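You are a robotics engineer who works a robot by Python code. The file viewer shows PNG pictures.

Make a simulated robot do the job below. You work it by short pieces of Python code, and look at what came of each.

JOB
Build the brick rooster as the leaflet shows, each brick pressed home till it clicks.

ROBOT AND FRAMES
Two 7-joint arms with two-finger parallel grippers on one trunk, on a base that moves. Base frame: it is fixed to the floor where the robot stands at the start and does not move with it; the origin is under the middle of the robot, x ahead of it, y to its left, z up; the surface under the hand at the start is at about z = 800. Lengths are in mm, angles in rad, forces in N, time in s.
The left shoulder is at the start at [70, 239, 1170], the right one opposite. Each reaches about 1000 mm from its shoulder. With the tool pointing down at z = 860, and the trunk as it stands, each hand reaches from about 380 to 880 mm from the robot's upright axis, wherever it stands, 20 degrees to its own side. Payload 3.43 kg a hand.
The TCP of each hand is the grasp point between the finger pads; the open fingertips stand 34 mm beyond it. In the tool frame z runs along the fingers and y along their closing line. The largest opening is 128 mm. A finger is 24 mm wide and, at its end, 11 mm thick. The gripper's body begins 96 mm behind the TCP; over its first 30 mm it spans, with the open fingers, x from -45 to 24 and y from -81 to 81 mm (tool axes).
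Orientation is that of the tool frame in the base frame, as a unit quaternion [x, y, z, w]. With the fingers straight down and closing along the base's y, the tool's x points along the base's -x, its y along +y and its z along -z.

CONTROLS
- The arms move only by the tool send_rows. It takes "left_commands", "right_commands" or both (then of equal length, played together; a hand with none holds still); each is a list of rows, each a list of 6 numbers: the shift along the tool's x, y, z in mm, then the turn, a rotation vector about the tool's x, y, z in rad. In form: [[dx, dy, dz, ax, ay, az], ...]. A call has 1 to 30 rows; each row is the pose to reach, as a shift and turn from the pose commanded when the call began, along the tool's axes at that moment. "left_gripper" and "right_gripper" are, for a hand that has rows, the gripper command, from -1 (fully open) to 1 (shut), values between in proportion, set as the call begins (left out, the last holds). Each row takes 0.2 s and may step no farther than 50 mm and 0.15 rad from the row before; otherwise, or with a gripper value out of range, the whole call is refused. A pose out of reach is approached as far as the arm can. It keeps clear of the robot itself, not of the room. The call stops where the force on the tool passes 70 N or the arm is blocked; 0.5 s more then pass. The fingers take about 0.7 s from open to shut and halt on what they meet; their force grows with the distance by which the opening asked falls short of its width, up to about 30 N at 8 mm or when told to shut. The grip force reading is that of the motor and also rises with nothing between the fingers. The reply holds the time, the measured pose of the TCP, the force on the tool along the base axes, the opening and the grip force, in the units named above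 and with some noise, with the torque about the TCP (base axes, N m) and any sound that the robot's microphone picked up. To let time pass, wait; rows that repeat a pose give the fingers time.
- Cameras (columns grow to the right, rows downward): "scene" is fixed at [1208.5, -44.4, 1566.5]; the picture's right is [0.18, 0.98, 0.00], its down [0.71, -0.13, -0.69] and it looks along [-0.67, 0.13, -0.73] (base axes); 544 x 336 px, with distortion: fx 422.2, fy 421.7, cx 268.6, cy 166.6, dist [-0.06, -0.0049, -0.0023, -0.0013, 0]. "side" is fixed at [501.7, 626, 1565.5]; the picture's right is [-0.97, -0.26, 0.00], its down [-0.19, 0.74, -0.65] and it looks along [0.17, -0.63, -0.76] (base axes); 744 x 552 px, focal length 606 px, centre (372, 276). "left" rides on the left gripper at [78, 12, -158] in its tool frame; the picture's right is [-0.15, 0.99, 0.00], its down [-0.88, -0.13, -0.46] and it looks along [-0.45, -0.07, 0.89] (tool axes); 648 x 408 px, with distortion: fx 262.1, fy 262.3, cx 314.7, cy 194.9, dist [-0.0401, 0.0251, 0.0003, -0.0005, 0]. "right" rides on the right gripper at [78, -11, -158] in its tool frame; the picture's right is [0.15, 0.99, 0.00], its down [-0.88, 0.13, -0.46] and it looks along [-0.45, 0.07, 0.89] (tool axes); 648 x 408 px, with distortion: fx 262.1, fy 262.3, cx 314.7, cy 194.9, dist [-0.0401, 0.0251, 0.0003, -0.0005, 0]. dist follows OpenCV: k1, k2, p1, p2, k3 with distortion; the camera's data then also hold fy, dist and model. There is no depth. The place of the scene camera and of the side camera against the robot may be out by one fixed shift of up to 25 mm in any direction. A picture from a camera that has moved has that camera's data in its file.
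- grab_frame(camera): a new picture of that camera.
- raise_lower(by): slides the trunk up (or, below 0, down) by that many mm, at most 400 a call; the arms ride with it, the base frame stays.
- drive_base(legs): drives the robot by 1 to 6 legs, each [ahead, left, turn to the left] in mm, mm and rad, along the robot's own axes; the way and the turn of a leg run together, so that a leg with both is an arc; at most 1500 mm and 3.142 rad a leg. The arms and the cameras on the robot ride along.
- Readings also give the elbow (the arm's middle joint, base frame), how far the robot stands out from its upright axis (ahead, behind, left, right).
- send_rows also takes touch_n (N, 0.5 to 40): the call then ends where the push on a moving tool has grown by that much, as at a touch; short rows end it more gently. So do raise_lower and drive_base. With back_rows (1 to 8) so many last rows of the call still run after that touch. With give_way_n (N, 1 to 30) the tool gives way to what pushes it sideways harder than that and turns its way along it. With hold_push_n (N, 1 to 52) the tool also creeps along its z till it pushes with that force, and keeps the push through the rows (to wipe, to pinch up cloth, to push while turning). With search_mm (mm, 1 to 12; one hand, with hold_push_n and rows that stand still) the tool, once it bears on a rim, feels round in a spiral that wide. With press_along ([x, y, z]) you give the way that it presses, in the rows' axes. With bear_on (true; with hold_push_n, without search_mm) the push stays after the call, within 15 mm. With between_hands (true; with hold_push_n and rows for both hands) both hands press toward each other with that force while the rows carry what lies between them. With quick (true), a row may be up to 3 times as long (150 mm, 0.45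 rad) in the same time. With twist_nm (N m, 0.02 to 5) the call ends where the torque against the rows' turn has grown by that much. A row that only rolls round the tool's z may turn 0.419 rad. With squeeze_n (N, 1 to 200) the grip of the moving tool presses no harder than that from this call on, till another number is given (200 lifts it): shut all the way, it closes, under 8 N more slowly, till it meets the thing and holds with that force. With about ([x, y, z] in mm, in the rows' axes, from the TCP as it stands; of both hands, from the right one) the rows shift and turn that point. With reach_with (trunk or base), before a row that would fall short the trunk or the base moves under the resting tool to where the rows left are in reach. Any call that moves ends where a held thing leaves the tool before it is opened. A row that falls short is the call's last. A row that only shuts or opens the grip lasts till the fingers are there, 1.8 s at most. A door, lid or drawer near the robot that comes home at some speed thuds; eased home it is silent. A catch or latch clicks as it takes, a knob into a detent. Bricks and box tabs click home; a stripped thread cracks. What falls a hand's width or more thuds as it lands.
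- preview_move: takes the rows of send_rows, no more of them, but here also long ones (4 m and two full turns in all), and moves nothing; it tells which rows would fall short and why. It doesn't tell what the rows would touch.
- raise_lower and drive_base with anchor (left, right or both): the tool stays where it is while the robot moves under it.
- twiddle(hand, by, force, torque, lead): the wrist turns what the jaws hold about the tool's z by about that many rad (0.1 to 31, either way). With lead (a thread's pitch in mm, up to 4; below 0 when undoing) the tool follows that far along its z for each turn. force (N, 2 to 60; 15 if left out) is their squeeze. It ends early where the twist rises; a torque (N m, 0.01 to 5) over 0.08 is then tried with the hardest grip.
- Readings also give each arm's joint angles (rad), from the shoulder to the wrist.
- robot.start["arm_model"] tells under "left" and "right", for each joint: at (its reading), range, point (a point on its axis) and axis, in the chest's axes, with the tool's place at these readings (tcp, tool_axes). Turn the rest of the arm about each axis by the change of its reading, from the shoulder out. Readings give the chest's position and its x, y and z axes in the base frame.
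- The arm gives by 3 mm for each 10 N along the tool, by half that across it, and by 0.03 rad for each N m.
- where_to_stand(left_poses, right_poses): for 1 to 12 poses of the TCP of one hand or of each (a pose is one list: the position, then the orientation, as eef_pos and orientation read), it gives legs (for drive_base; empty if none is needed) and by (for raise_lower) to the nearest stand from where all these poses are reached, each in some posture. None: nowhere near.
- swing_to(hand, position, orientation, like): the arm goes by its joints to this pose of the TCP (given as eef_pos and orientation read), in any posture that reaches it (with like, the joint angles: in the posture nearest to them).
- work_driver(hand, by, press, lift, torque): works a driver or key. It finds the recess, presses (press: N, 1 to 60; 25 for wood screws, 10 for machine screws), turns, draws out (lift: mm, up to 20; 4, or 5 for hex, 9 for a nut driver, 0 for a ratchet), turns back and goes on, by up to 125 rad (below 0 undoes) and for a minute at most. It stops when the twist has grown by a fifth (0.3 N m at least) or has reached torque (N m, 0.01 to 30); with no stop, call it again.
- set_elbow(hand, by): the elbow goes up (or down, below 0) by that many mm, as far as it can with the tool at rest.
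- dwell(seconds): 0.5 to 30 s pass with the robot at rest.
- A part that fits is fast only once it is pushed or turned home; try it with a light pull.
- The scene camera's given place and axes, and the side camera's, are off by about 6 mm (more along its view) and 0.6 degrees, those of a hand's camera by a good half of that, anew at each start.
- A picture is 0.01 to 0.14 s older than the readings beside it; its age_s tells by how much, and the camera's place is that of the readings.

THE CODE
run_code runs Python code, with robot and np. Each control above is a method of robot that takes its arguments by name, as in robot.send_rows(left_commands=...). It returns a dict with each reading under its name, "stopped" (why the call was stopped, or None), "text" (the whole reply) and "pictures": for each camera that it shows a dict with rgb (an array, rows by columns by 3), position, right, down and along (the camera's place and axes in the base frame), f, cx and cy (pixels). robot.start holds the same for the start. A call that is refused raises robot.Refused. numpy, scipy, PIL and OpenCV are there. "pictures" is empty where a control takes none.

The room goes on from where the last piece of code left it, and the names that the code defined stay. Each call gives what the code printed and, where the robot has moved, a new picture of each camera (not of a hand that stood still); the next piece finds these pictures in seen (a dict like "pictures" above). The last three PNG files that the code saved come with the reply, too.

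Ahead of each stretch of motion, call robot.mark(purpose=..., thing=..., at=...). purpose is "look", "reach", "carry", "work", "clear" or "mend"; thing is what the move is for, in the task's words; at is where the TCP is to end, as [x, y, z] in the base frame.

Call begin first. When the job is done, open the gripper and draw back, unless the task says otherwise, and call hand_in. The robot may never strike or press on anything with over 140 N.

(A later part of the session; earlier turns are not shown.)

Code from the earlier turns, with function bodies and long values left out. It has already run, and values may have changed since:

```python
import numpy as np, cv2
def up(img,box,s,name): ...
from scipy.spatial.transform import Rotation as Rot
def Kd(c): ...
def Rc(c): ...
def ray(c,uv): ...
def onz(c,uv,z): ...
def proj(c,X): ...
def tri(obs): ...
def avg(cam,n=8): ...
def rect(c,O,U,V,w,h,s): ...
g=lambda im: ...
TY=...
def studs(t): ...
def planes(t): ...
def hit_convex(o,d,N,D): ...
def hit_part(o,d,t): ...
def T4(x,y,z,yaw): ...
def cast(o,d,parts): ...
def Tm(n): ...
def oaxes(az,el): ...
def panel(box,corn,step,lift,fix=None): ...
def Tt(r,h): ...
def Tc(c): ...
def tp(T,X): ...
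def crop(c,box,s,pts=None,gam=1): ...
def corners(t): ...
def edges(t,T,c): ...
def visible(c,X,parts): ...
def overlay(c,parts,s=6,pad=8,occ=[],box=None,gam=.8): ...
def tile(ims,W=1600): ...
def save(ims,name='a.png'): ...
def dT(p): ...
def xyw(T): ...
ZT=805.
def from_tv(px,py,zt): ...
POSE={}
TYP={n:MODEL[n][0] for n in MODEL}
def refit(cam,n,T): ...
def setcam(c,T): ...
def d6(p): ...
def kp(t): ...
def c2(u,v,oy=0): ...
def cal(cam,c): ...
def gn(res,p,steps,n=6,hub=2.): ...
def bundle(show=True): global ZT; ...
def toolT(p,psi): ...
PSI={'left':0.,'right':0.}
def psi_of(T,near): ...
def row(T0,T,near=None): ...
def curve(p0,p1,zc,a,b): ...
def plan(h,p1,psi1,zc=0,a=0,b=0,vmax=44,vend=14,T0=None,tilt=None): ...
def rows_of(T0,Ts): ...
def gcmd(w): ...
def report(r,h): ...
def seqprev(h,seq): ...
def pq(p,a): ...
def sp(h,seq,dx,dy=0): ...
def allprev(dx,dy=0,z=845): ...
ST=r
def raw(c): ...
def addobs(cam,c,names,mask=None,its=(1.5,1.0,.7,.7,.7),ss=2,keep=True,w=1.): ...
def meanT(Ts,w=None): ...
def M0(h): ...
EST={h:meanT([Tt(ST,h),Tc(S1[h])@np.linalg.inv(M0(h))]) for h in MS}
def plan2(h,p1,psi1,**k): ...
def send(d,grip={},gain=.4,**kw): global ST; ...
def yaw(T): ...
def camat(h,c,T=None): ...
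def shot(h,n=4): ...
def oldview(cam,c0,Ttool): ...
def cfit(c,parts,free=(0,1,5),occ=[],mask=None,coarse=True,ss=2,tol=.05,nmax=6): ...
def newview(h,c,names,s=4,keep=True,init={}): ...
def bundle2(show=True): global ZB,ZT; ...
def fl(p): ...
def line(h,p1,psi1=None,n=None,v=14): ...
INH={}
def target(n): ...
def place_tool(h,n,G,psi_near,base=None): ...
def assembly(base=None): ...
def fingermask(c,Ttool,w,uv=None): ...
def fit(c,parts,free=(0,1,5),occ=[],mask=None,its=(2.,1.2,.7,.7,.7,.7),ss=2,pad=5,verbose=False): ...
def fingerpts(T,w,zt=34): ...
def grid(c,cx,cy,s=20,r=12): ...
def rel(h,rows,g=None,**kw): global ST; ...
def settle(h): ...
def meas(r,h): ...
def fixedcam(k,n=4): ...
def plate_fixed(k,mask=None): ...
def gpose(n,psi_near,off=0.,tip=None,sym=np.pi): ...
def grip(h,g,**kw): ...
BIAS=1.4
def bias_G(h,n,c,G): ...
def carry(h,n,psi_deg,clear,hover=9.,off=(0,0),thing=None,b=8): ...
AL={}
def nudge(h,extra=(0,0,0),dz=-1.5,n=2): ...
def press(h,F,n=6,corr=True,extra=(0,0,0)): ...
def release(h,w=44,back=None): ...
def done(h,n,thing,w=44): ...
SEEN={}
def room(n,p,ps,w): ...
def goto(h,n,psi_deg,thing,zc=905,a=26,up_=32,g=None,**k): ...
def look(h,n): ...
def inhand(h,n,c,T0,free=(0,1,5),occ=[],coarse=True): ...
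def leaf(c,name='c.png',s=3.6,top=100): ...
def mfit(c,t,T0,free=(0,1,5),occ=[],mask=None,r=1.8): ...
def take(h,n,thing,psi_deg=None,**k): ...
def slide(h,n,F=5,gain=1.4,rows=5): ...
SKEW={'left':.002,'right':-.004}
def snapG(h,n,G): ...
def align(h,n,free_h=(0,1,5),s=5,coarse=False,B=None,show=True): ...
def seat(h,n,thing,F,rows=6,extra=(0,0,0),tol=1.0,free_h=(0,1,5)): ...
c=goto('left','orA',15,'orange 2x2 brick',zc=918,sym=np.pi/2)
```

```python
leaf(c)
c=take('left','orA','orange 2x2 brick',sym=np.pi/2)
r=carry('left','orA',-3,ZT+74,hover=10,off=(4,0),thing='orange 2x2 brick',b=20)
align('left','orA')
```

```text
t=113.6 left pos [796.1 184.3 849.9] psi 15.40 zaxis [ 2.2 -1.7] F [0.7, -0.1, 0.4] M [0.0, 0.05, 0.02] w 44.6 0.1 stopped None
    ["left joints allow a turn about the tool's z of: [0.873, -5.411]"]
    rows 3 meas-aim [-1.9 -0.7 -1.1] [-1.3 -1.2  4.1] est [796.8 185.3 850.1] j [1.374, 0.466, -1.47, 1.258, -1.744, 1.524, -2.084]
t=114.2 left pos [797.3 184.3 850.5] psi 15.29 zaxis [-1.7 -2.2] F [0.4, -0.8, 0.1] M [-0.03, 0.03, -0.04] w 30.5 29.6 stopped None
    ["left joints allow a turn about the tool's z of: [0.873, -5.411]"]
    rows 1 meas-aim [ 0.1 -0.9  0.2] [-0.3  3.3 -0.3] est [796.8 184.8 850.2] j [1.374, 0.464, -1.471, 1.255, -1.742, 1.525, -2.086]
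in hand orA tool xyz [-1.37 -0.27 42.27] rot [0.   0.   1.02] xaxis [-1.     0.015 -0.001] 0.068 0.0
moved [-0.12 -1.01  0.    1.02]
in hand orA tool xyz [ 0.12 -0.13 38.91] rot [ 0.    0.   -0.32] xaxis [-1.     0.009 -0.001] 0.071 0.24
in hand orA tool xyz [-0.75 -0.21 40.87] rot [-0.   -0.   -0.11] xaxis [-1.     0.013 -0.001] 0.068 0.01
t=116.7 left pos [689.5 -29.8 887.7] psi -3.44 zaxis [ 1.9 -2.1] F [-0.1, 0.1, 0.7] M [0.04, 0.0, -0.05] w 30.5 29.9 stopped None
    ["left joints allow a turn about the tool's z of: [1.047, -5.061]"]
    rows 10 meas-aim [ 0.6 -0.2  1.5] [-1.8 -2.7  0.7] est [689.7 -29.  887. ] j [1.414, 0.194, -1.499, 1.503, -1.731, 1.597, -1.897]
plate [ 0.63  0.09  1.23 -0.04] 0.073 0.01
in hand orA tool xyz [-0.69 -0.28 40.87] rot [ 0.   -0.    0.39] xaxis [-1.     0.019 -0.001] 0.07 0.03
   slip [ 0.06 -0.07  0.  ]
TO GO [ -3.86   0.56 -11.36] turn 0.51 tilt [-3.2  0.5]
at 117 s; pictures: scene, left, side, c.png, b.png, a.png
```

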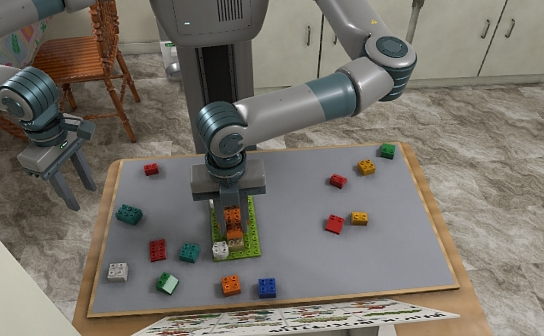

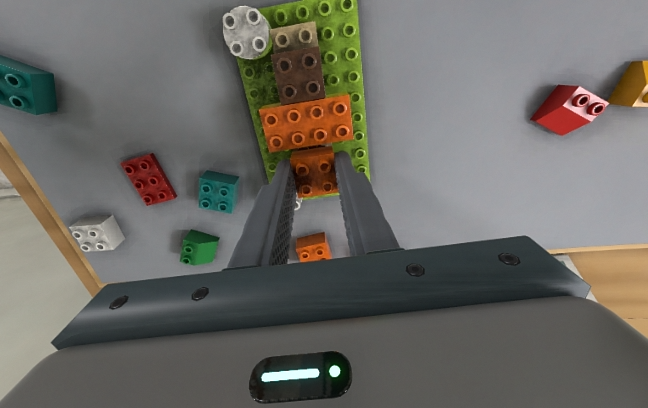

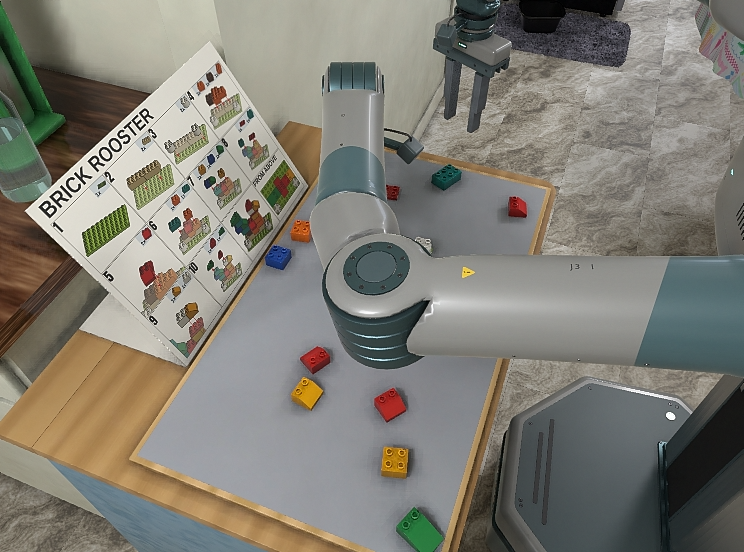

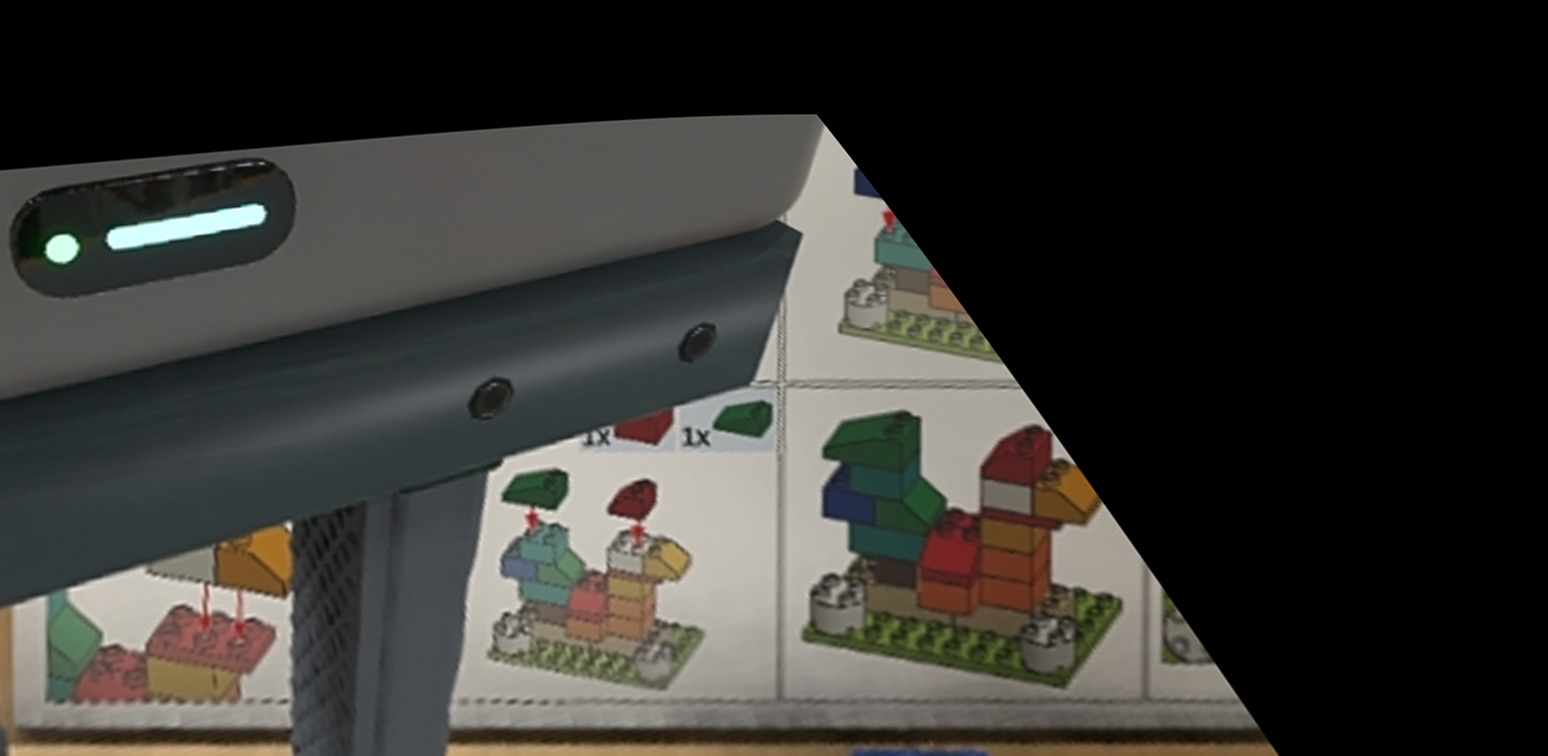

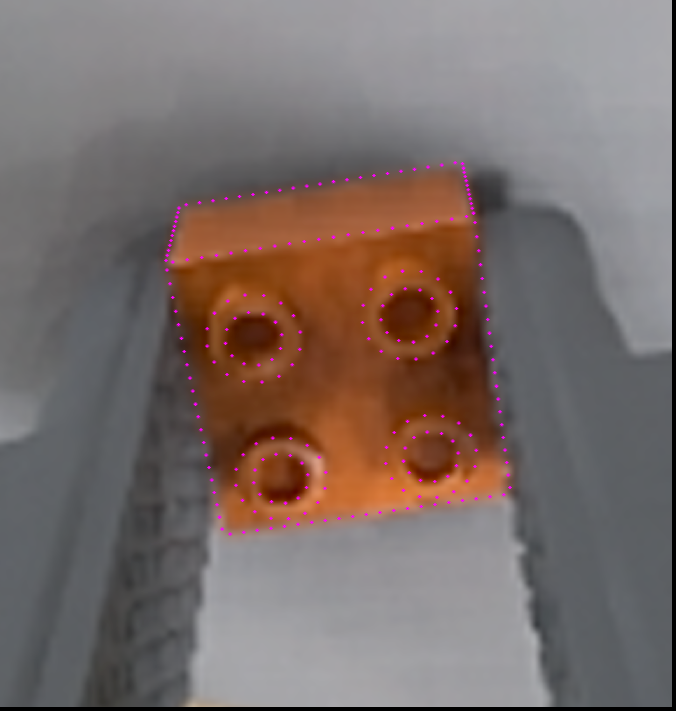

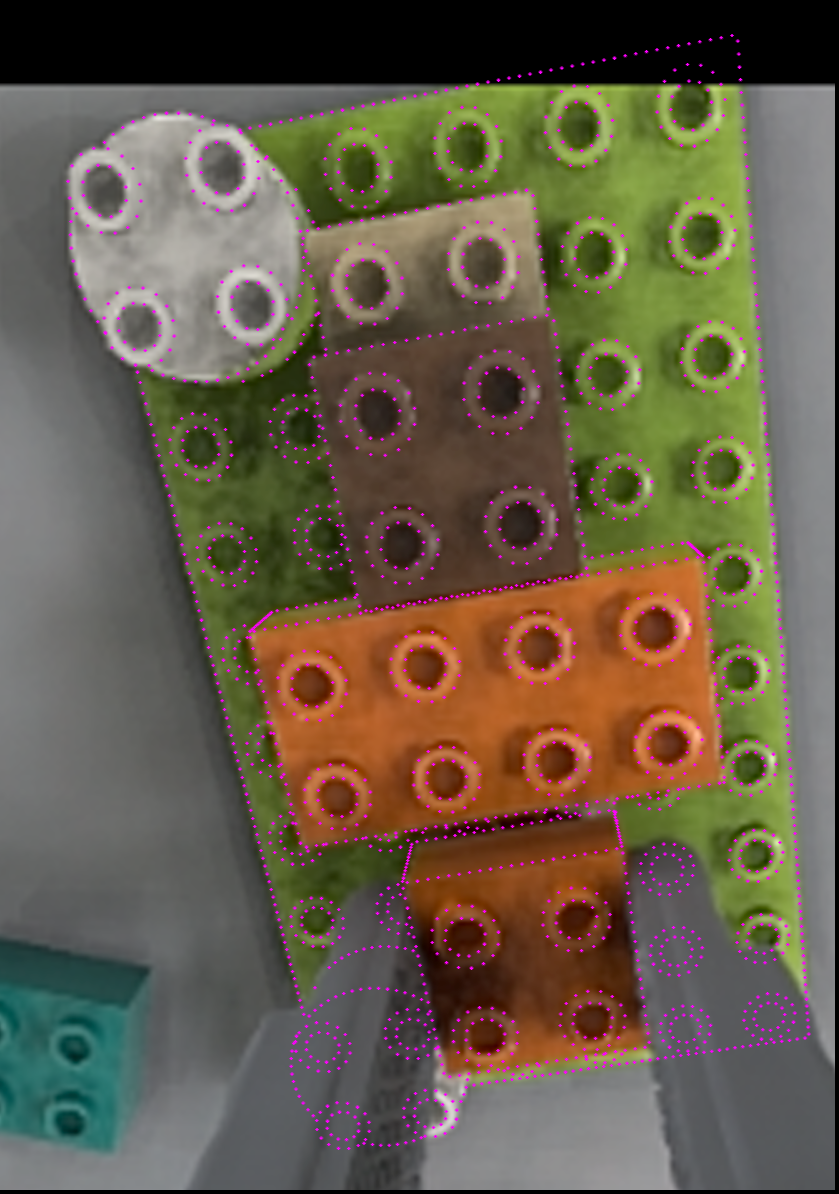

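```python
AL['turn']*=.5
ok=seat('left','orA','orange 2x2 brick',23,extra=(-.3,0,0))
```

```text
t=117.5 left pos [684.4 -27.6 881. ] psi -3.44 zaxis [ 1.9 -2.1] F [0.6, 0.1, 0.3] M [0.02, -0.03, -0.04] w 30.5 30.5 stopped None
    ["left joints allow a turn about the tool's z of: [1.047, -5.061]"]
    rows 2 meas-aim [-0.4  0.5  0.2] [-1.1 -0.5 -3.9] est [685.3 -28.1 881.1] j [1.405, 0.199, -1.503, 1.515, -1.74, 1.59, -1.888]
plate [-0.38 -0.19  1.22  0.  ] 0.074 0.01
in hand orA tool xyz [-0.71 -0.25 40.87] rot [-0.   -0.    0.94] xaxis [-1.     0.019 -0.001] 0.069 0.03
   slip [-0.02  0.03 -0.  ]
TO GO [-0.47 -0.62 -5.48] turn 0.49 tilt [-3.6  1.4]
t=118.8 left pos [686.4 -28.9 880.2] psi -2.75 zaxis [ 2. -2.] F [-1.7, 3.3, 22.4] M [0.14, 0.1, 0.01] w 30.5 29.4 stopped None
    ["left joints allow a turn about the tool's z of: [1.047, -5.061]"]
    est [685.8 -28.7 880.6] mean F [-0.99, 3.87, 19.54]
sank 0.5 of 5.5 no click
plate [ 0.32 -0.67  2.07  0.02] 0.074 0.01
in hand orA tool xyz [-0.71 -0.2  40.87] rot [0.   0.   0.84] xaxis [-1.     0.017 -0.001] 0.072 0.03
   slip [ 0.    0.05 -0.  ]
TO GO [-0.35 -0.55 -4.12] turn -0.08 tilt [-4.7  0.9]
at 119 s; pictures: scene, left, side, a.png
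```

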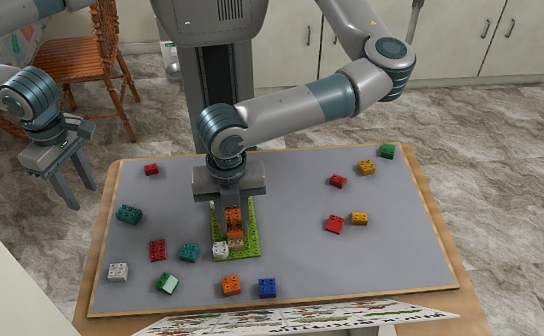

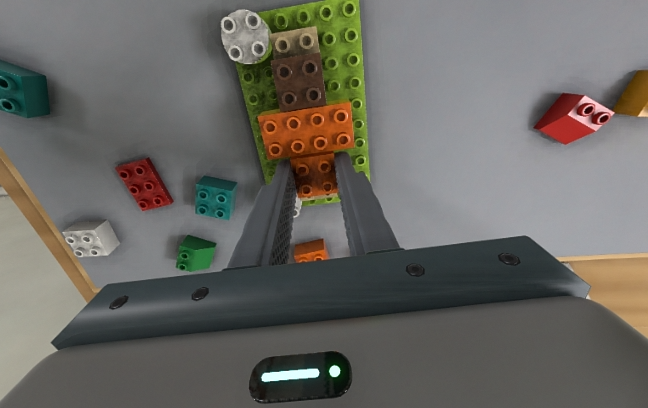

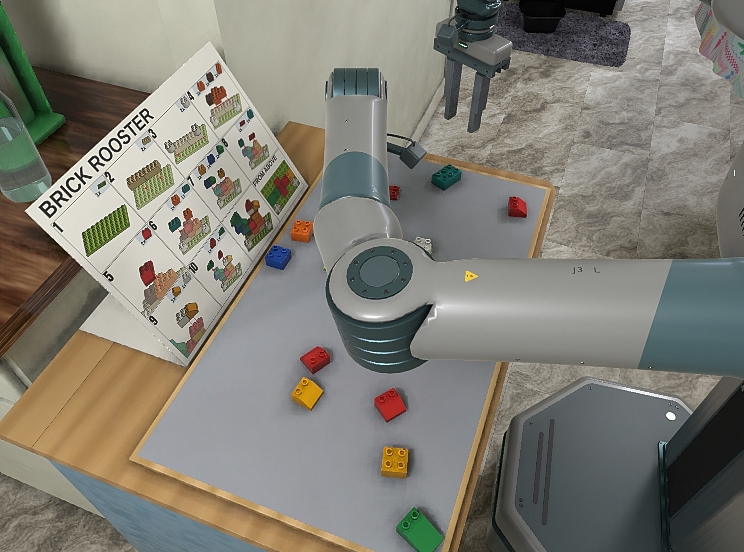

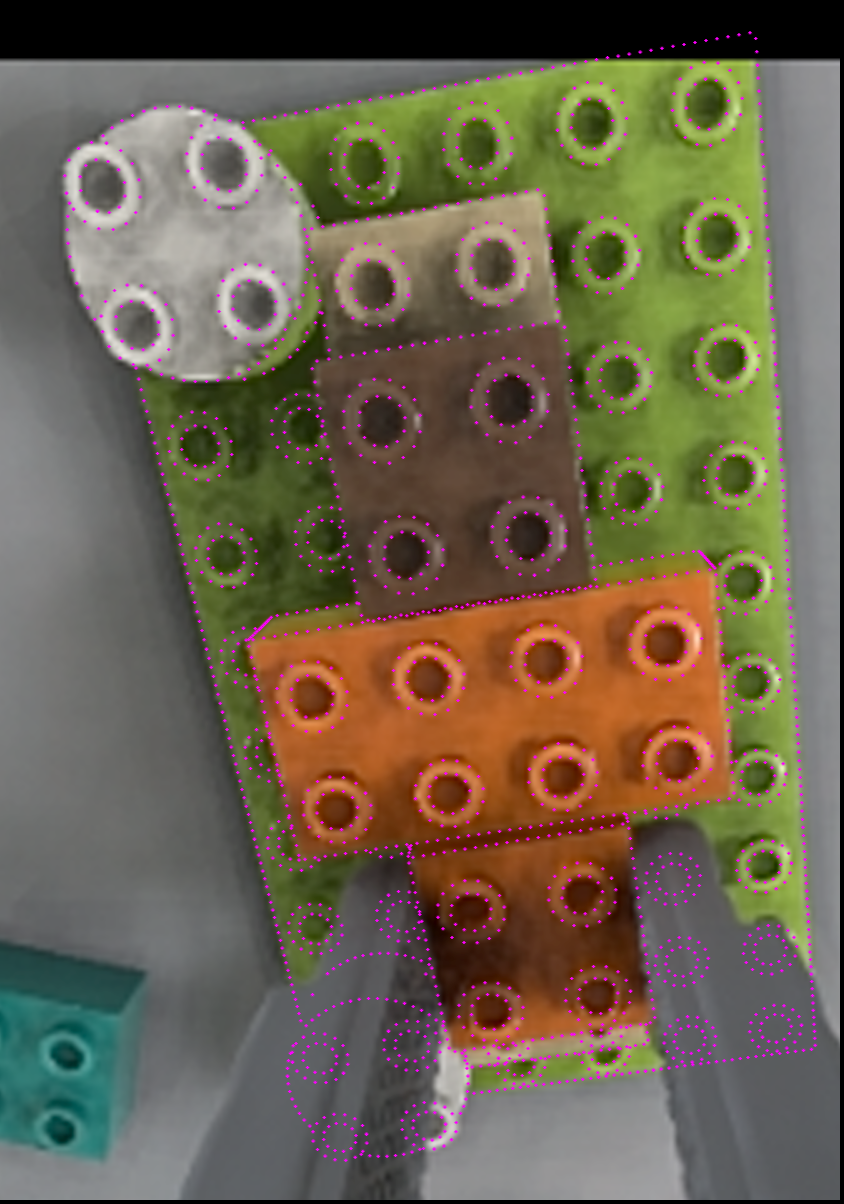

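```python
AL['go'][:2]=[-.3,-.8];AL['turn']=0
r=slide('left','orA',gain=1.3)
```

```text
t=120.0 left pos [685.7 -28.9 874.7] psi -2.86 zaxis [2.  1.9] F [0.4, 2.0, 4.4] M [0.09, -0.05, -0.02] w 30.5 30.3 stopped None
    ["left joints allow a turn about the tool's z of: [1.047, -5.061]", 'heard: click']
    est [686.2 -29.3 875.3] mean F None
plate [ 1.08 -0.39  0.92  0.05] 0.07 0.01
in hand orA tool xyz [-0.91 -0.15 40.87] rot [0.   0.   0.71] xaxis [-1.     0.014 -0.001] 0.071 0.01
   slip [-0.2   0.04 -0.  ]
TO GO [-0.06  0.13  0.08] turn 0.12 tilt [-3.2 -3. ]
at 120 s; pictures: scene, left, side
```

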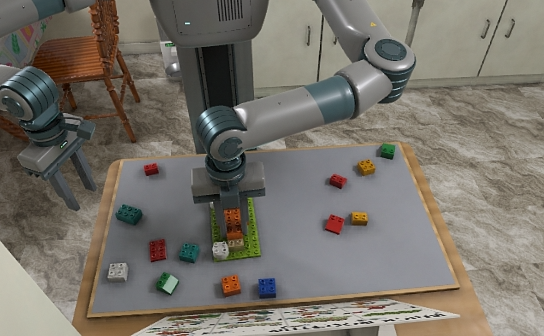

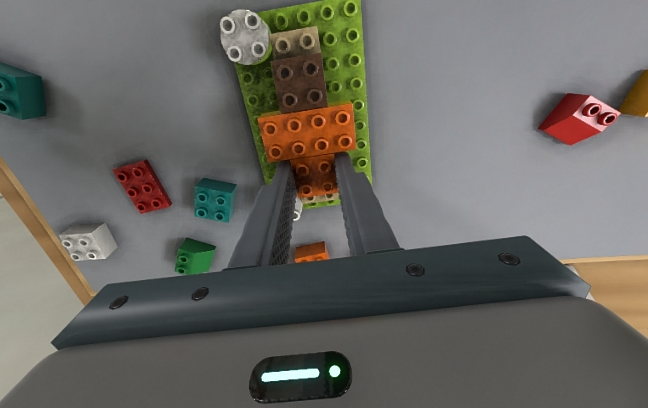

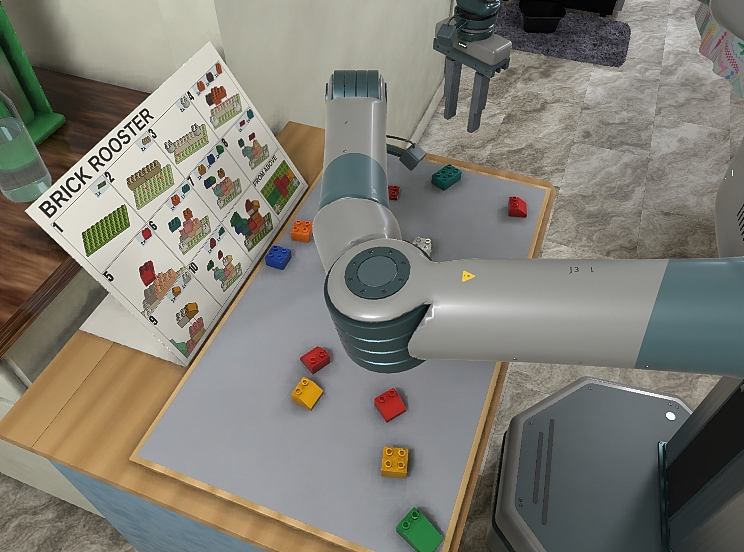

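```python
POSE['wingB'],POSE['wingF']=POSE['wingF'],POSE['wingB']
YB={'left':.17,'right':0.}
def bias_G(h,n,c,G,b=.9):
    T=EST[h]@G;T[2,3]+=b;o=c['position'];v=T[:3,3]+[0,0,20]-o;T[:2,3]+=v[:2]/v[2]*b
    T,G=inhand(h,n,c,T,coarse=False);INH[h]=snapG(h,n,G);return G
def goxy(h): return AL['go']*[1,1,0]-EST[h][:3,1]*[1,1,0]*YB[h]
def land(h,n,F=5,rows=4,gain=1.):
    T=T4(*(goxy(h)*gain),0)@EST[h];T[:3,:3]=Rot.from_euler('z',AL['turn']).as_matrix()@T[:3,:3]
    r=rel(h,[row(EST[h],T)]*rows,hold_push_n=F);align(h,n,B=AL['B'],show=False);return r
def seat(h,n,thing,F,rows=5,extra=(0,0,0),near=False):
    robot.mark(purpose='work',thing=thing,at=fl(EST[h][:3,3]+AL['go']))
    if near or np.linalg.norm(goxy(h))>3.2 or AL['go'][2]>-7.5 and np.linalg.norm(goxy(h))>1:
        AL['go'][:2]=goxy(h)[:2];nudge(h,extra,dz=min(0,AL['go'][2]+7.5));align(h,n,B=AL['B'],show=False)
        if np.linalg.norm(goxy(h))>2: print('STOP: still off');return False
    r=land(h,n);click='click' in r['text']
    if not click and np.linalg.norm(goxy(h))>.55 and AL['go'][2]<-2.5:
        if np.linalg.norm(goxy(h))>2: print('STOP: off after landing');return False
        AL['go'][:2]=goxy(h)[:2];r=slide(h,n,F=4,gain=1.3,rows=4);click='click' in r['text']
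        if not click and np.linalg.norm(goxy(h))>.7 and AL['go'][2]<-2.5: print('STOP: off after slide');return False
    if not click: r=press(h,F,rows,corr=False);click='click' in r['text']
    align(h,n,B=AL['B']);print('CLICKED' if click else 'NO CLICK');return click
done('left','orA','orange 2x2 brick',44)
c=goto('left','wingB',137,'red slope brick',zc=918,off=-1)
```

```text
t=120.8 left pos [685.5 -29.4 874.7] psi -2.86 zaxis [2.  1.9] F [-0.7, 0.4, 0.7] M [0.07, -0.01, -0.01] w 30.5 29.9 stopped None
    ["left joints allow a turn about the tool's z of: [1.047, -5.061]"]
    est [686.  -29.8 875.2] mean F None
t=121.3 left pos [685.  -30.8 876.1] psi -2.86 zaxis [0. 2.] F [0.7, -0.7, -0.3] M [-0.03, 0.0, -0.01] w 44.2 0.1 stopped None
    ["left joints allow a turn about the tool's z of: [1.047, -5.061]"]
    est [686.  -31.  875.7] mean F [0.01, 0.2, -0.04]
every row is in reach
t=125.8 left pos [569.5 231.7 881.2] psi 137.65 zaxis [ 4.9 -4. ] F [-0.1, 0.1, 0.8] M [0.01, -0.01, -0.03] w 44.2 0.1 stopped None
    ["left joints allow a turn about the tool's z of: [3.491, -2.443]"]
    rows 20 meas-aim [-2.5 -0.7 -1.6] [-3.8 -4.1  0.2] est [570.2 231.2 881.5] j [1.239, 0.86, -1.34, 2.155, -1.77, 1.663, 0.522]
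seen wingB [-0.4  -0.72  0.   -0.03] 0.052 0.01
at 126 s; pictures: scene, left, side, a.png
```

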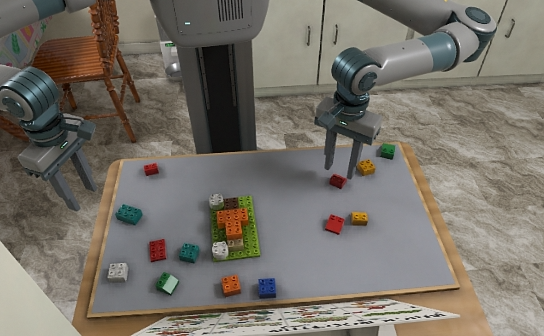

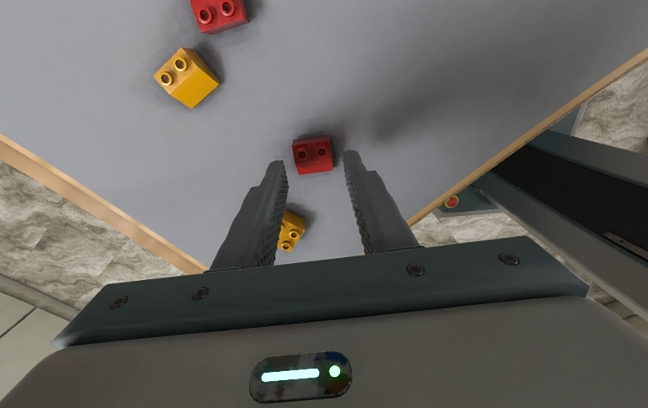

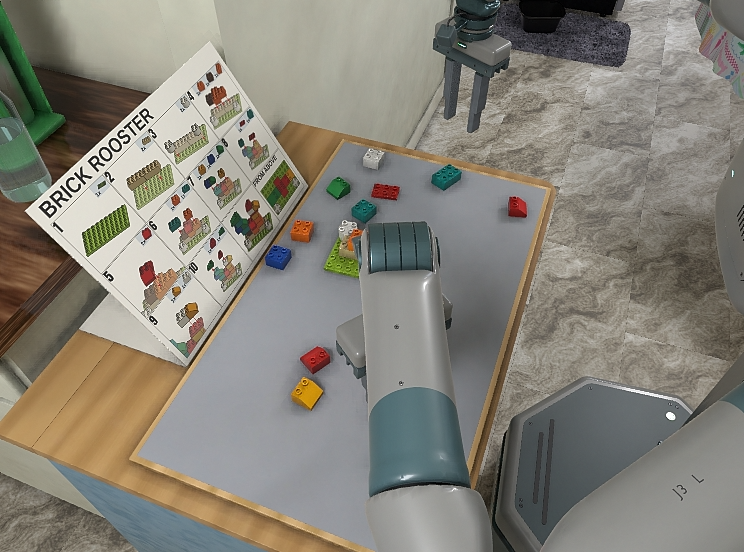

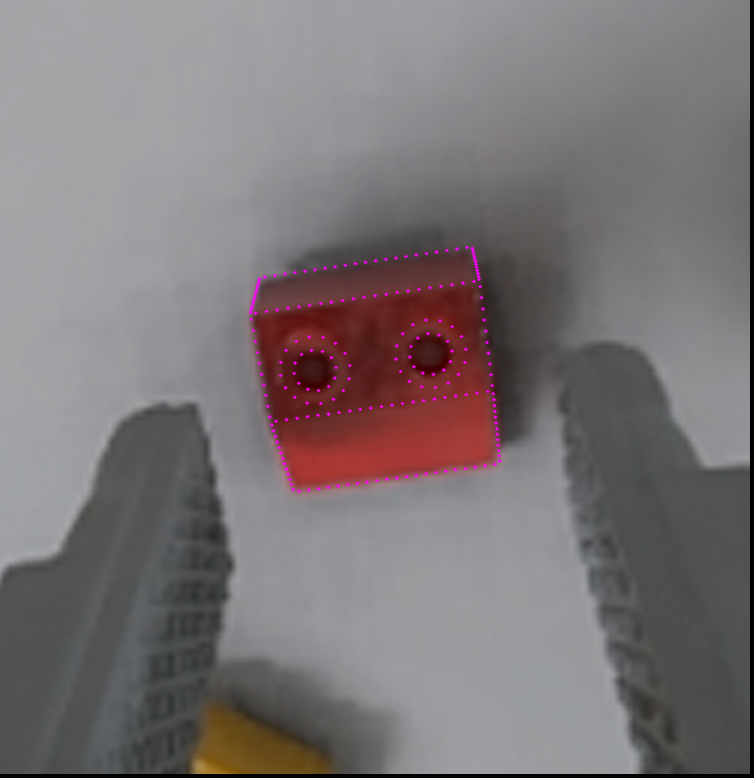

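```python
c=take('left','wingB','red slope brick',off=-1.5,tip=8.5)
r=carry('left','wingB',87,ZT+78,hover=10,thing='red slope brick',b=10)
align('left','wingB')
```

```text
t=127.4 left pos [573.9 231.5 850.1] psi 137.65 zaxis [-4.5 -0.4] F [0.5, 1.0, -1.0] M [0.0, 0.02, -0.01] w 44.2 0.1 stopped None
    ["left joints allow a turn about the tool's z of: [3.491, -2.618]"]
    rows 3 meas-aim [1.1 0.5 0.1] [-0.8  4.6  1.7] est [573.3 231.2 850.5] j [1.19, 0.852, -1.363, 2.119, -1.824, 1.628, 0.497]
t=128.0 left pos [572.1 229.6 849.7] psi 137.65 zaxis [-7.  -1.6] F [0.2, 0.0, -0.1] M [-0.03, 0.0, 0.03] w 30.5 30.4 stopped None
    ["left joints allow a turn about the tool's z of: [3.491, -2.618]"]
    rows 1 meas-aim [-1.3 -1.3 -0.3] [-0.1  3.8  0.6] est [572.7 230.6 850.4] j [1.19, 0.848, -1.365, 2.119, -1.824, 1.628, 0.499]
in hand wingB tool xyz [-2.62 -0.19 42.42] rot [ 0.    0.   -0.02] xaxis [-1.    -0.002  0.004] 0.047 0.01
moved [-0.68  0.61  0.   -0.02]
in hand wingB tool xyz [12.25  3.57 14.91] rot [0.   0.   1.99] xaxis [-0.999  0.033  0.004] 0.071 1.25
in hand wingB tool xyz [-2.22 -0.16 41.52] rot [-0.    0.    0.02] xaxis [-1.    -0.002  0.004] 0.047 0.01
t=130.8 left pos [654.6 -12.5 905.1] psi 87.73 zaxis [ 8.5 -0.2] F [0.2, -0.3, 0.1] M [0.04, 0.0, -0.01] w 30.5 29.6 stopped None
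    ["left joints allow a turn about the tool's z of: [2.793, -3.316]"]
    rows 11 meas-aim [-0.4  0.8 -0.8] [ 1.1 -8.8  4.7] est [655.3 -13.4 905. ] j [1.384, 0.248, -1.422, 1.669, -1.754, 1.686, -0.215]
plate [-1.   -0.81  1.68  0.04] 0.066 0.02
in hand wingB tool xyz [-2.33 -0.3  41.52] rot [ 0.   -0.   -0.38] xaxis [-1.    -0.009  0.004] 0.071 0.03
   slip [-0.11 -0.14 -0.  ]
TO GO [-1.1  -1.62 -9.09] turn -0.10 tilt [-11.2   2.9]
at 131 s; pictures: scene, left, side, b.png, a.png
```

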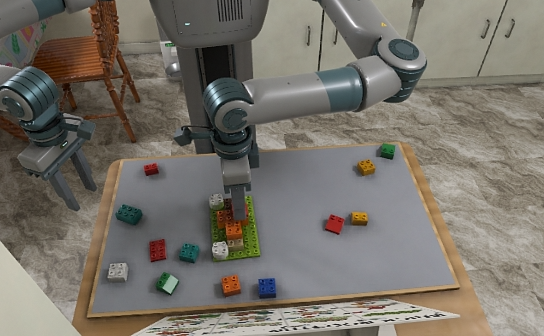

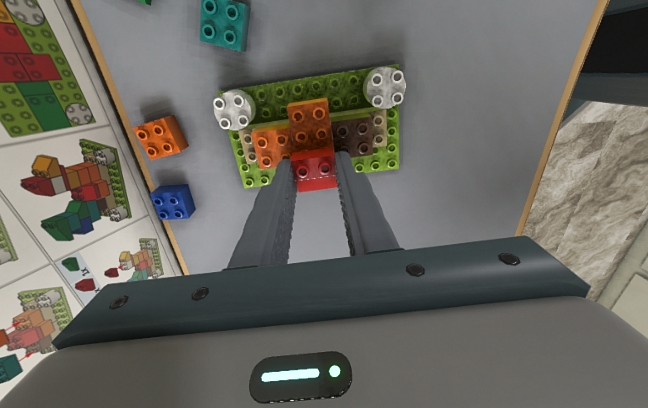

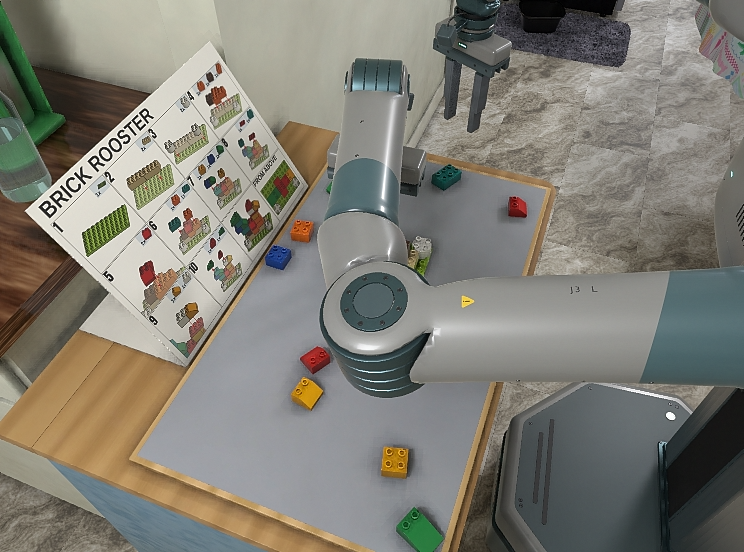

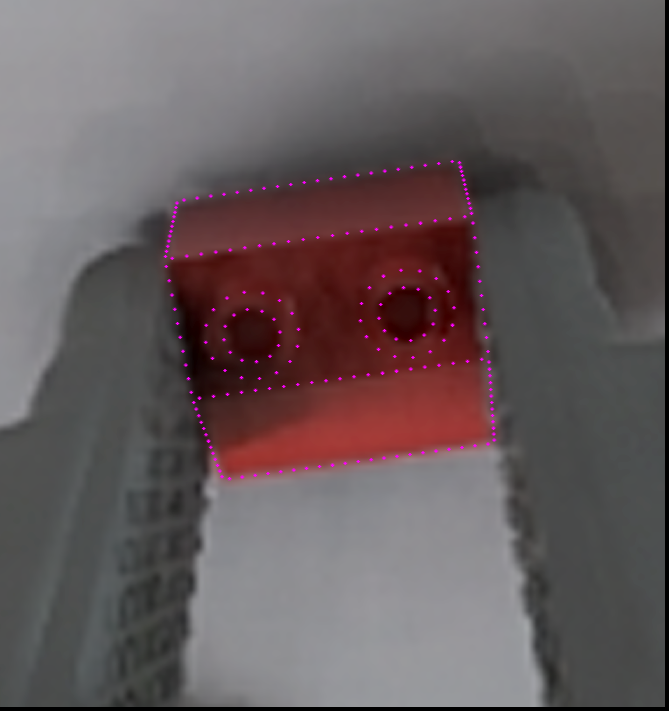

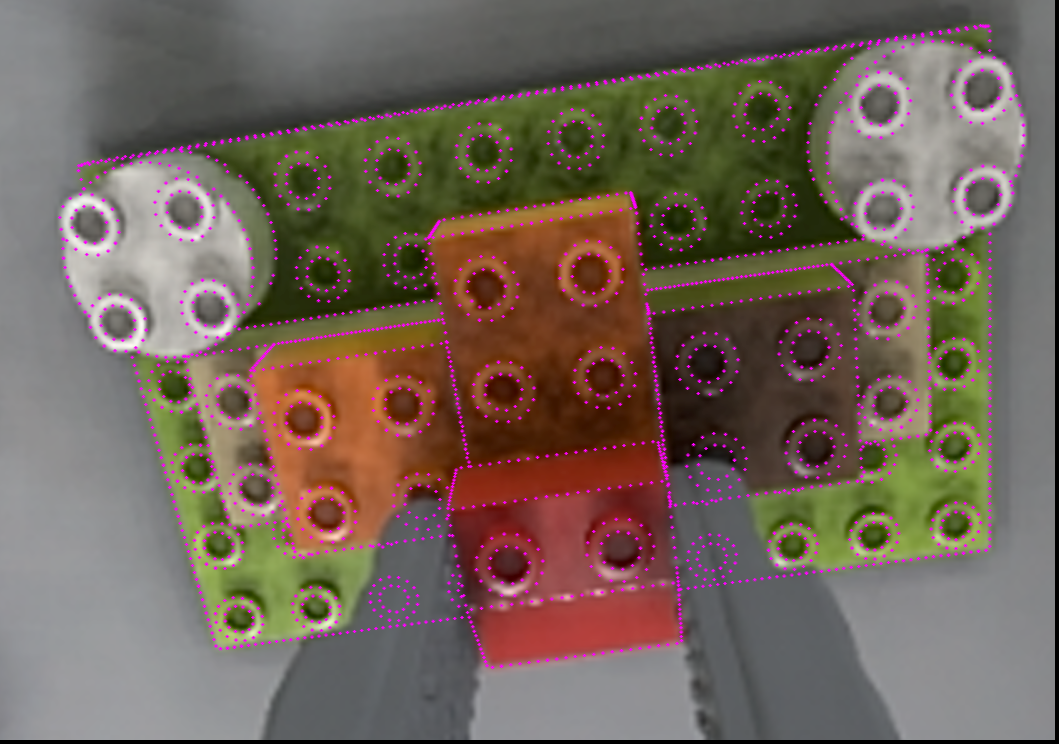

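```python
def tilt_of(T): return Rot.from_matrix(T[:3,:3]@toolT([0,0,0],psi_of(T,0))[:3,:3].T).as_rotvec()
def plan2(h,p1,psi1,**k): return plan(h,p1,psi1,T0=EST[h],tilt=.55*tilt_of(EST[h]),**k)
_line=line
def line(h,p1,psi1=None,**k):
    E=Rot.from_rotvec(.55*tilt_of(EST[h])).as_matrix();Ts=_line(h,p1,psi1,**k)
    for T in Ts: T[:3,:3]=E@T[:3,:3]
    return Ts
ok=seat('left','wingB','red slope brick',20)
```

```text
t=131.8 left pos [654.1 -15.9 899.7] psi 87.73 zaxis [7.1 1.3] F [-0.3, -0.3, 0.8] M [0.01, 0.01, 0.02] w 30.5 29.7 stopped None
    ["left joints allow a turn about the tool's z of: [2.793, -3.316]"]
    est [654.6 -15.6 898.8] mean F [0.05, 0.04, -0.24]
plate [-0.29 -0.55  1.56  0.07] 0.066 0.02
in hand wingB tool xyz [-2.37 -0.29 41.52] rot [-0.   -0.   -0.24] xaxis [-1.    -0.007  0.004] 0.07 0.01
   slip [-0.04  0.01  0.  ]
TO GO [ 0.3   0.78 -2.96] turn -0.10 tilt [-11.4   2.6]
t=132.9 left pos [654.6 -14.9 897.5] psi 87.24 zaxis [1.5 4.2] F [-0.5, -0.2, 3.8] M [0.01, 0.08, 0.04] w 30.5 30.0 stopped None
    ["left joints allow a turn about the tool's z of: [2.793, -3.316]"]
    est [654.7 -15.2 897.9] mean F None
plate [-0.73 -0.73  0.82  0.1 ] 0.068 0.0
in hand wingB tool xyz [-2.38 -0.29 41.52] rot [ 0.    0.   -0.25] xaxis [-1.    -0.007  0.004] 0.072 0.03
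   slip [-0.01  0.01  0.  ]
TO GO [-0.11  0.09 -2.79] turn 0.42 tilt [-6.9  0.1]
t=134.1 left pos [654.8 -14.4 894.3] psi 87.25 zaxis [ 5.7 -0.1] F [-0.8, 2.1, 18.3] M [-0.02, 0.17, 0.08] w 30.5 30.5 stopped None
    ["left joints allow a turn about the tool's z of: [2.793, -3.316]", 'heard: click']
    est [655.1 -14.  894.6] mean F [-0.84, 1.19, 11.44]
sank 3.3 of 2.8 CLICK
plate [-0.31 -0.55  1.73  0.17] 0.067 0.02
in hand wingB tool xyz [-2.35 -0.3  41.52] rot [ 0.   -0.   -0.39] xaxis [-1.    -0.01   0.004] 0.071 0.05
   slip [ 0.04 -0.02 -0.  ]
TO GO [-0.23 -0.68  1.39] turn 0.46 tilt [-10.3   3.5]
CLICKED
at 134 s; pictures: scene, left, side, a.png
```

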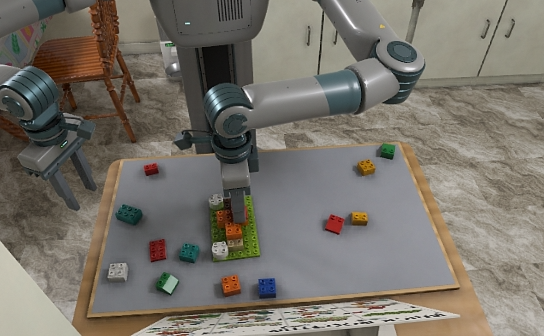

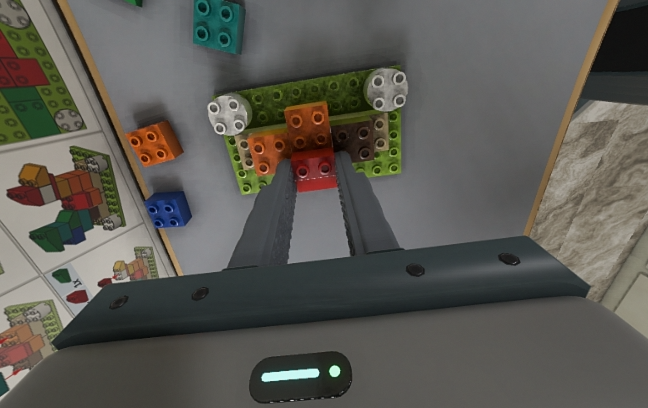

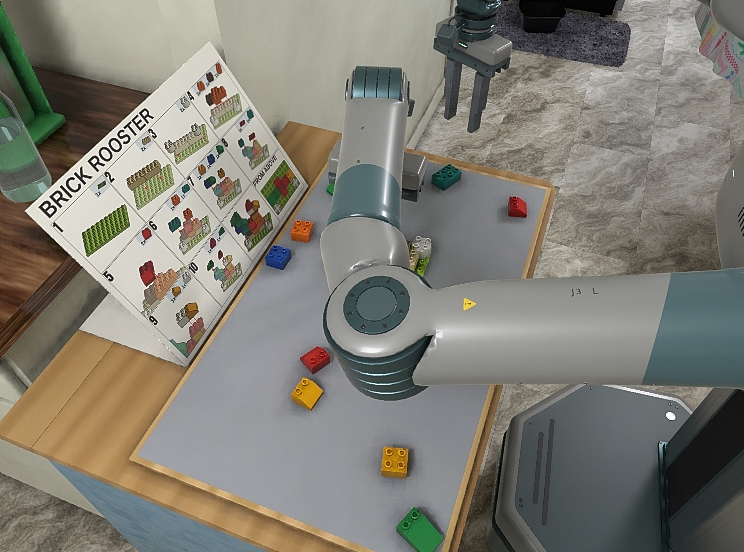

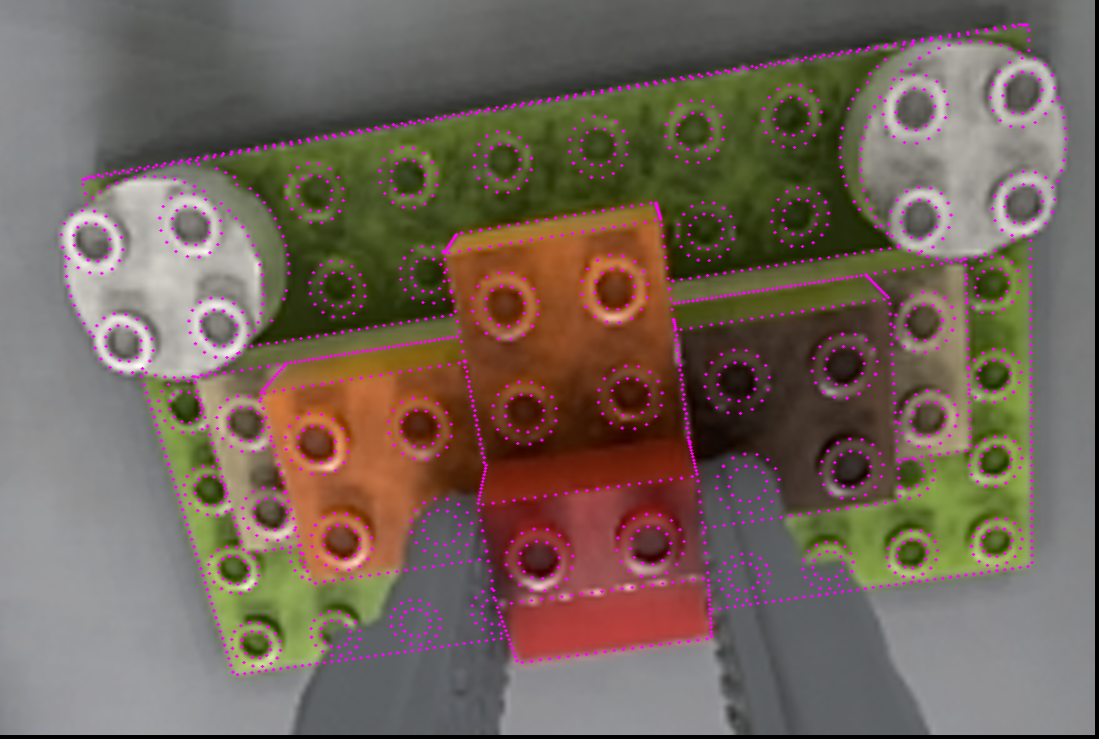

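```python
bias_G.__defaults__=(2.0,)
done('left','wingB','red slope brick',43)
c=goto('left','wingF',144,'red slope brick',zc=935,off=-1)
```

```text
t=134.8 left pos [654.9 -14.4 894.3] psi 87.25 zaxis [ 5.7 -0.1] F [-1.0, -1.8, 4.3] M [-0.04, 0.07, 0.07] w 30.5 30.1 stopped None
    ["left joints allow a turn about the tool's z of: [2.793, -3.316]"]
    est [654.7 -14.5 894.1] mean F None
t=135.7 left pos [654.7 -14.2 894.8] psi 87.25 zaxis [1.4 1.4] F [-0.4, 0.1, 0.6] M [0.02, 0.0, 0.01] w 43.2 0.1 stopped None
    ["left joints allow a turn about the tool's z of: [2.793, -3.316]"]
    est [655.2 -13.9 894.6] mean F [0.02, -0.27, 0.02]
every row is in reach
t=138.3 left pos [693.7 187.8 882.5] psi 144.00 zaxis [3.1 3.2] F [0.1, 0.5, 0.0] M [0.02, 0.02, 0.0] w 43.2 0.0 stopped None
    ["left joints allow a turn about the tool's z of: [3.316, -2.618]"]
    rows 10 meas-aim [-0.8  0.3 -0.8] [ 2.  -1.5  0.8] est [693.4 187.3 882.2] j [1.304, 0.628, -1.347, 1.724, -1.78, 1.663, 0.435]
seen wingF [-1.47  0.81  0.    0.42] 0.048 0.01
at 138 s; pictures: scene, left, side, a.png
```

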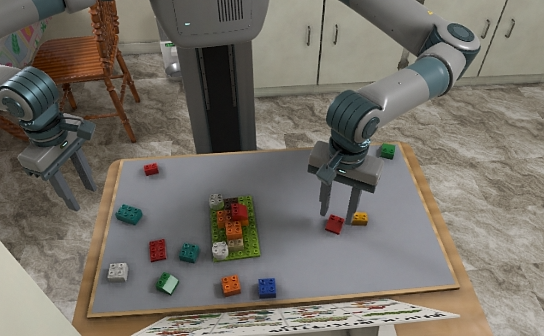

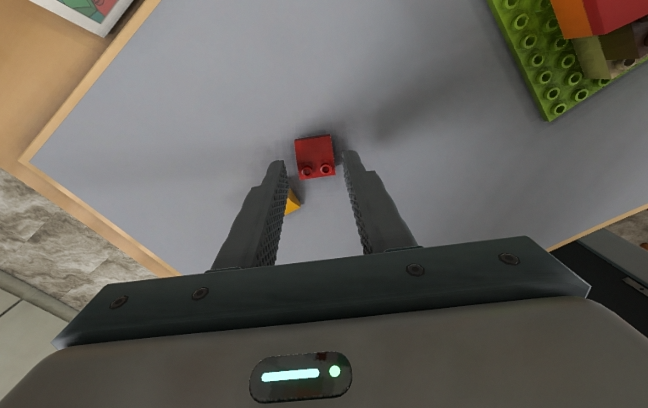

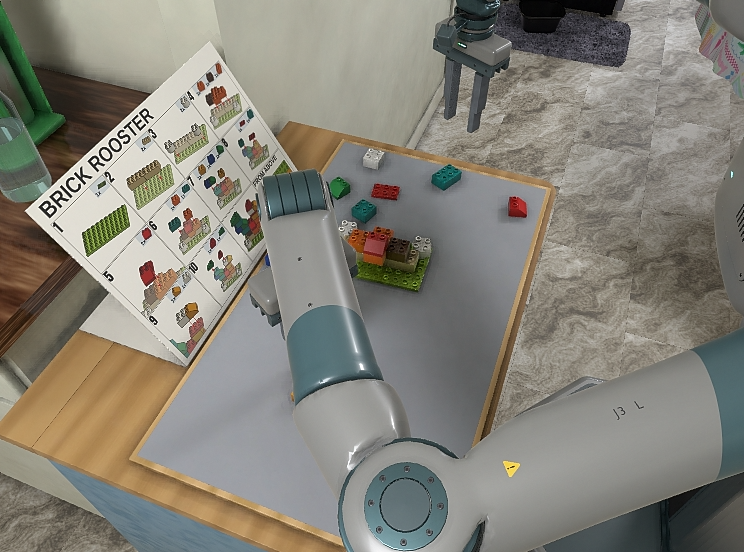

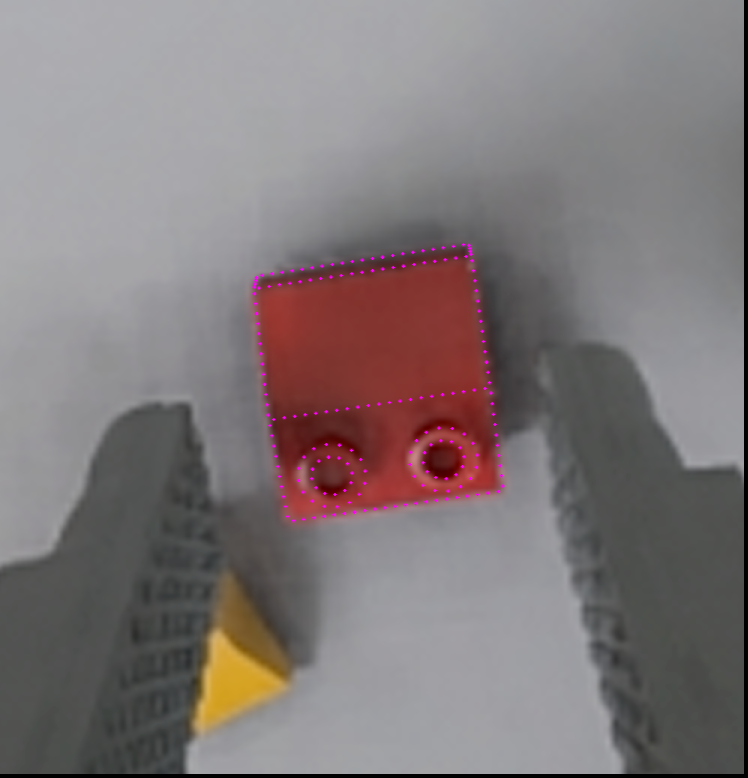

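```python
def take(h,n,thing,psi_deg=None,**k):
    POSE[n]=SEEN.get(n,POSE[n]);p,ps=gpose(n,np.degrees(PSI[h]) if psi_deg is None else psi_deg,**k);robot.mark(purpose='reach',thing=thing,at=fl(p))
    send({h:line(h,p,ps)},gain=.8);grip(h,1.)
    c=shot(h);T0=POSE[n].copy();T0[:3,3]-=EST[h][:3,1]*(EST[h][:3,1]@(T0[:3,3]-EST[h][:3,3]));T0[2,3]=ZT
    T,G=inhand(h,n,c,T0,coarse=True);mv=xyw(T)-xyw(POSE[n]);print('moved',mv);G=bias_G(h,n,c,G)
    save([overlay(c,[(TYP[n],EST[h]@G)],7,22)],'b.png')
    sk=np.degrees(np.arctan2(G[1,0],G[0,0]));sk=(sk+45)%90-45
    assert abs(sk)<2 and abs(G[1,3])<1 and np.linalg.norm(mv[:2])<3.5 and 28<ST[h+'_grip_width']<33,'check the grip'
    return c
c=take('left','wingF','red slope brick',off=-.5,tip=8.5)
r=carry('left','wingF',87,ZT+94,hover=10,off=(0,-4),thing='red slope brick',b=22)
align('left','wingF')
```

```text
t=139.4 left pos [692.1 187.5 848.9] psi 144.47 zaxis [3.1 3.2] F [-0.1, -0.1, -0.1] M [-0.02, 0.0, -0.01] w 43.2 0.0 stopped None
    ["left joints allow a turn about the tool's z of: [3.316, -2.618]"]
    rows 3 meas-aim [-1.1 -0.6 -1. ] [ 0.8 -0.8  1.9] est [692.2 187.1 849.7] j [1.262, 0.628, -1.365, 1.709, -1.82, 1.623, 0.429]
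t=140.2 left pos [692.1 187.3 848.8] psi 144.47 zaxis [1.2 3.8] F [0.6, 0.4, 1.2] M [-0.03, 0.01, -0.01] w 30.6 30.4 stopped None
    ["left joints allow a turn about the tool's z of: [3.316, -2.618]"]
    rows 1 meas-aim [-0.2 -0.3 -0.3] [0.8 1.3 0.4] est [692.1 186.9 849.5] j [1.262, 0.627, -1.365, 1.709, -1.82, 1.623, 0.429]
in hand wingF tool xyz [ 2.07 -0.18 41.56] rot [ 0.    0.   -0.56] xaxis [ 1.     0.011 -0.   ] 0.051 0.01
moved [ 0.45 -1.29  0.   -0.56]
in hand wingF tool xyz [ 2.95 -0.03 39.56] rot [ 0.   -0.   -0.11] xaxis [ 1.     0.013 -0.   ] 0.051 0.02
t=143.6 left pos [654.5 -43.9 904.7] psi 87.73 zaxis [ 1.4 -1.4] F [0.1, 0.6, 0.3] M [0.01, 0.0, -0.04] w 30.6 30.2 stopped None
    ["left joints allow a turn about the tool's z of: [2.793, -3.316]"]
    rows 12 meas-aim [0.1 2.  0.6] [-2.2  1.  -1.2] est [654.1 -43.8 904.2] j [1.386, 0.18, -1.426, 1.607, -1.752, 1.684, -0.208]
plate [-1.1   0.12  1.82  0.03] 0.067 0.05
in hand wingF tool xyz [ 2.57 -0.05 39.56] rot [-0.  -0.   0.2] xaxis [ 1.     0.001 -0.   ] 0.074 0.04
   slip [-0.38 -0.02  0.  ]
TO GO [ -1.01   2.15 -10.06] turn -0.06 tilt [2.7 0.4]
at 144 s; pictures: scene, left, side, b.png, a.png
```

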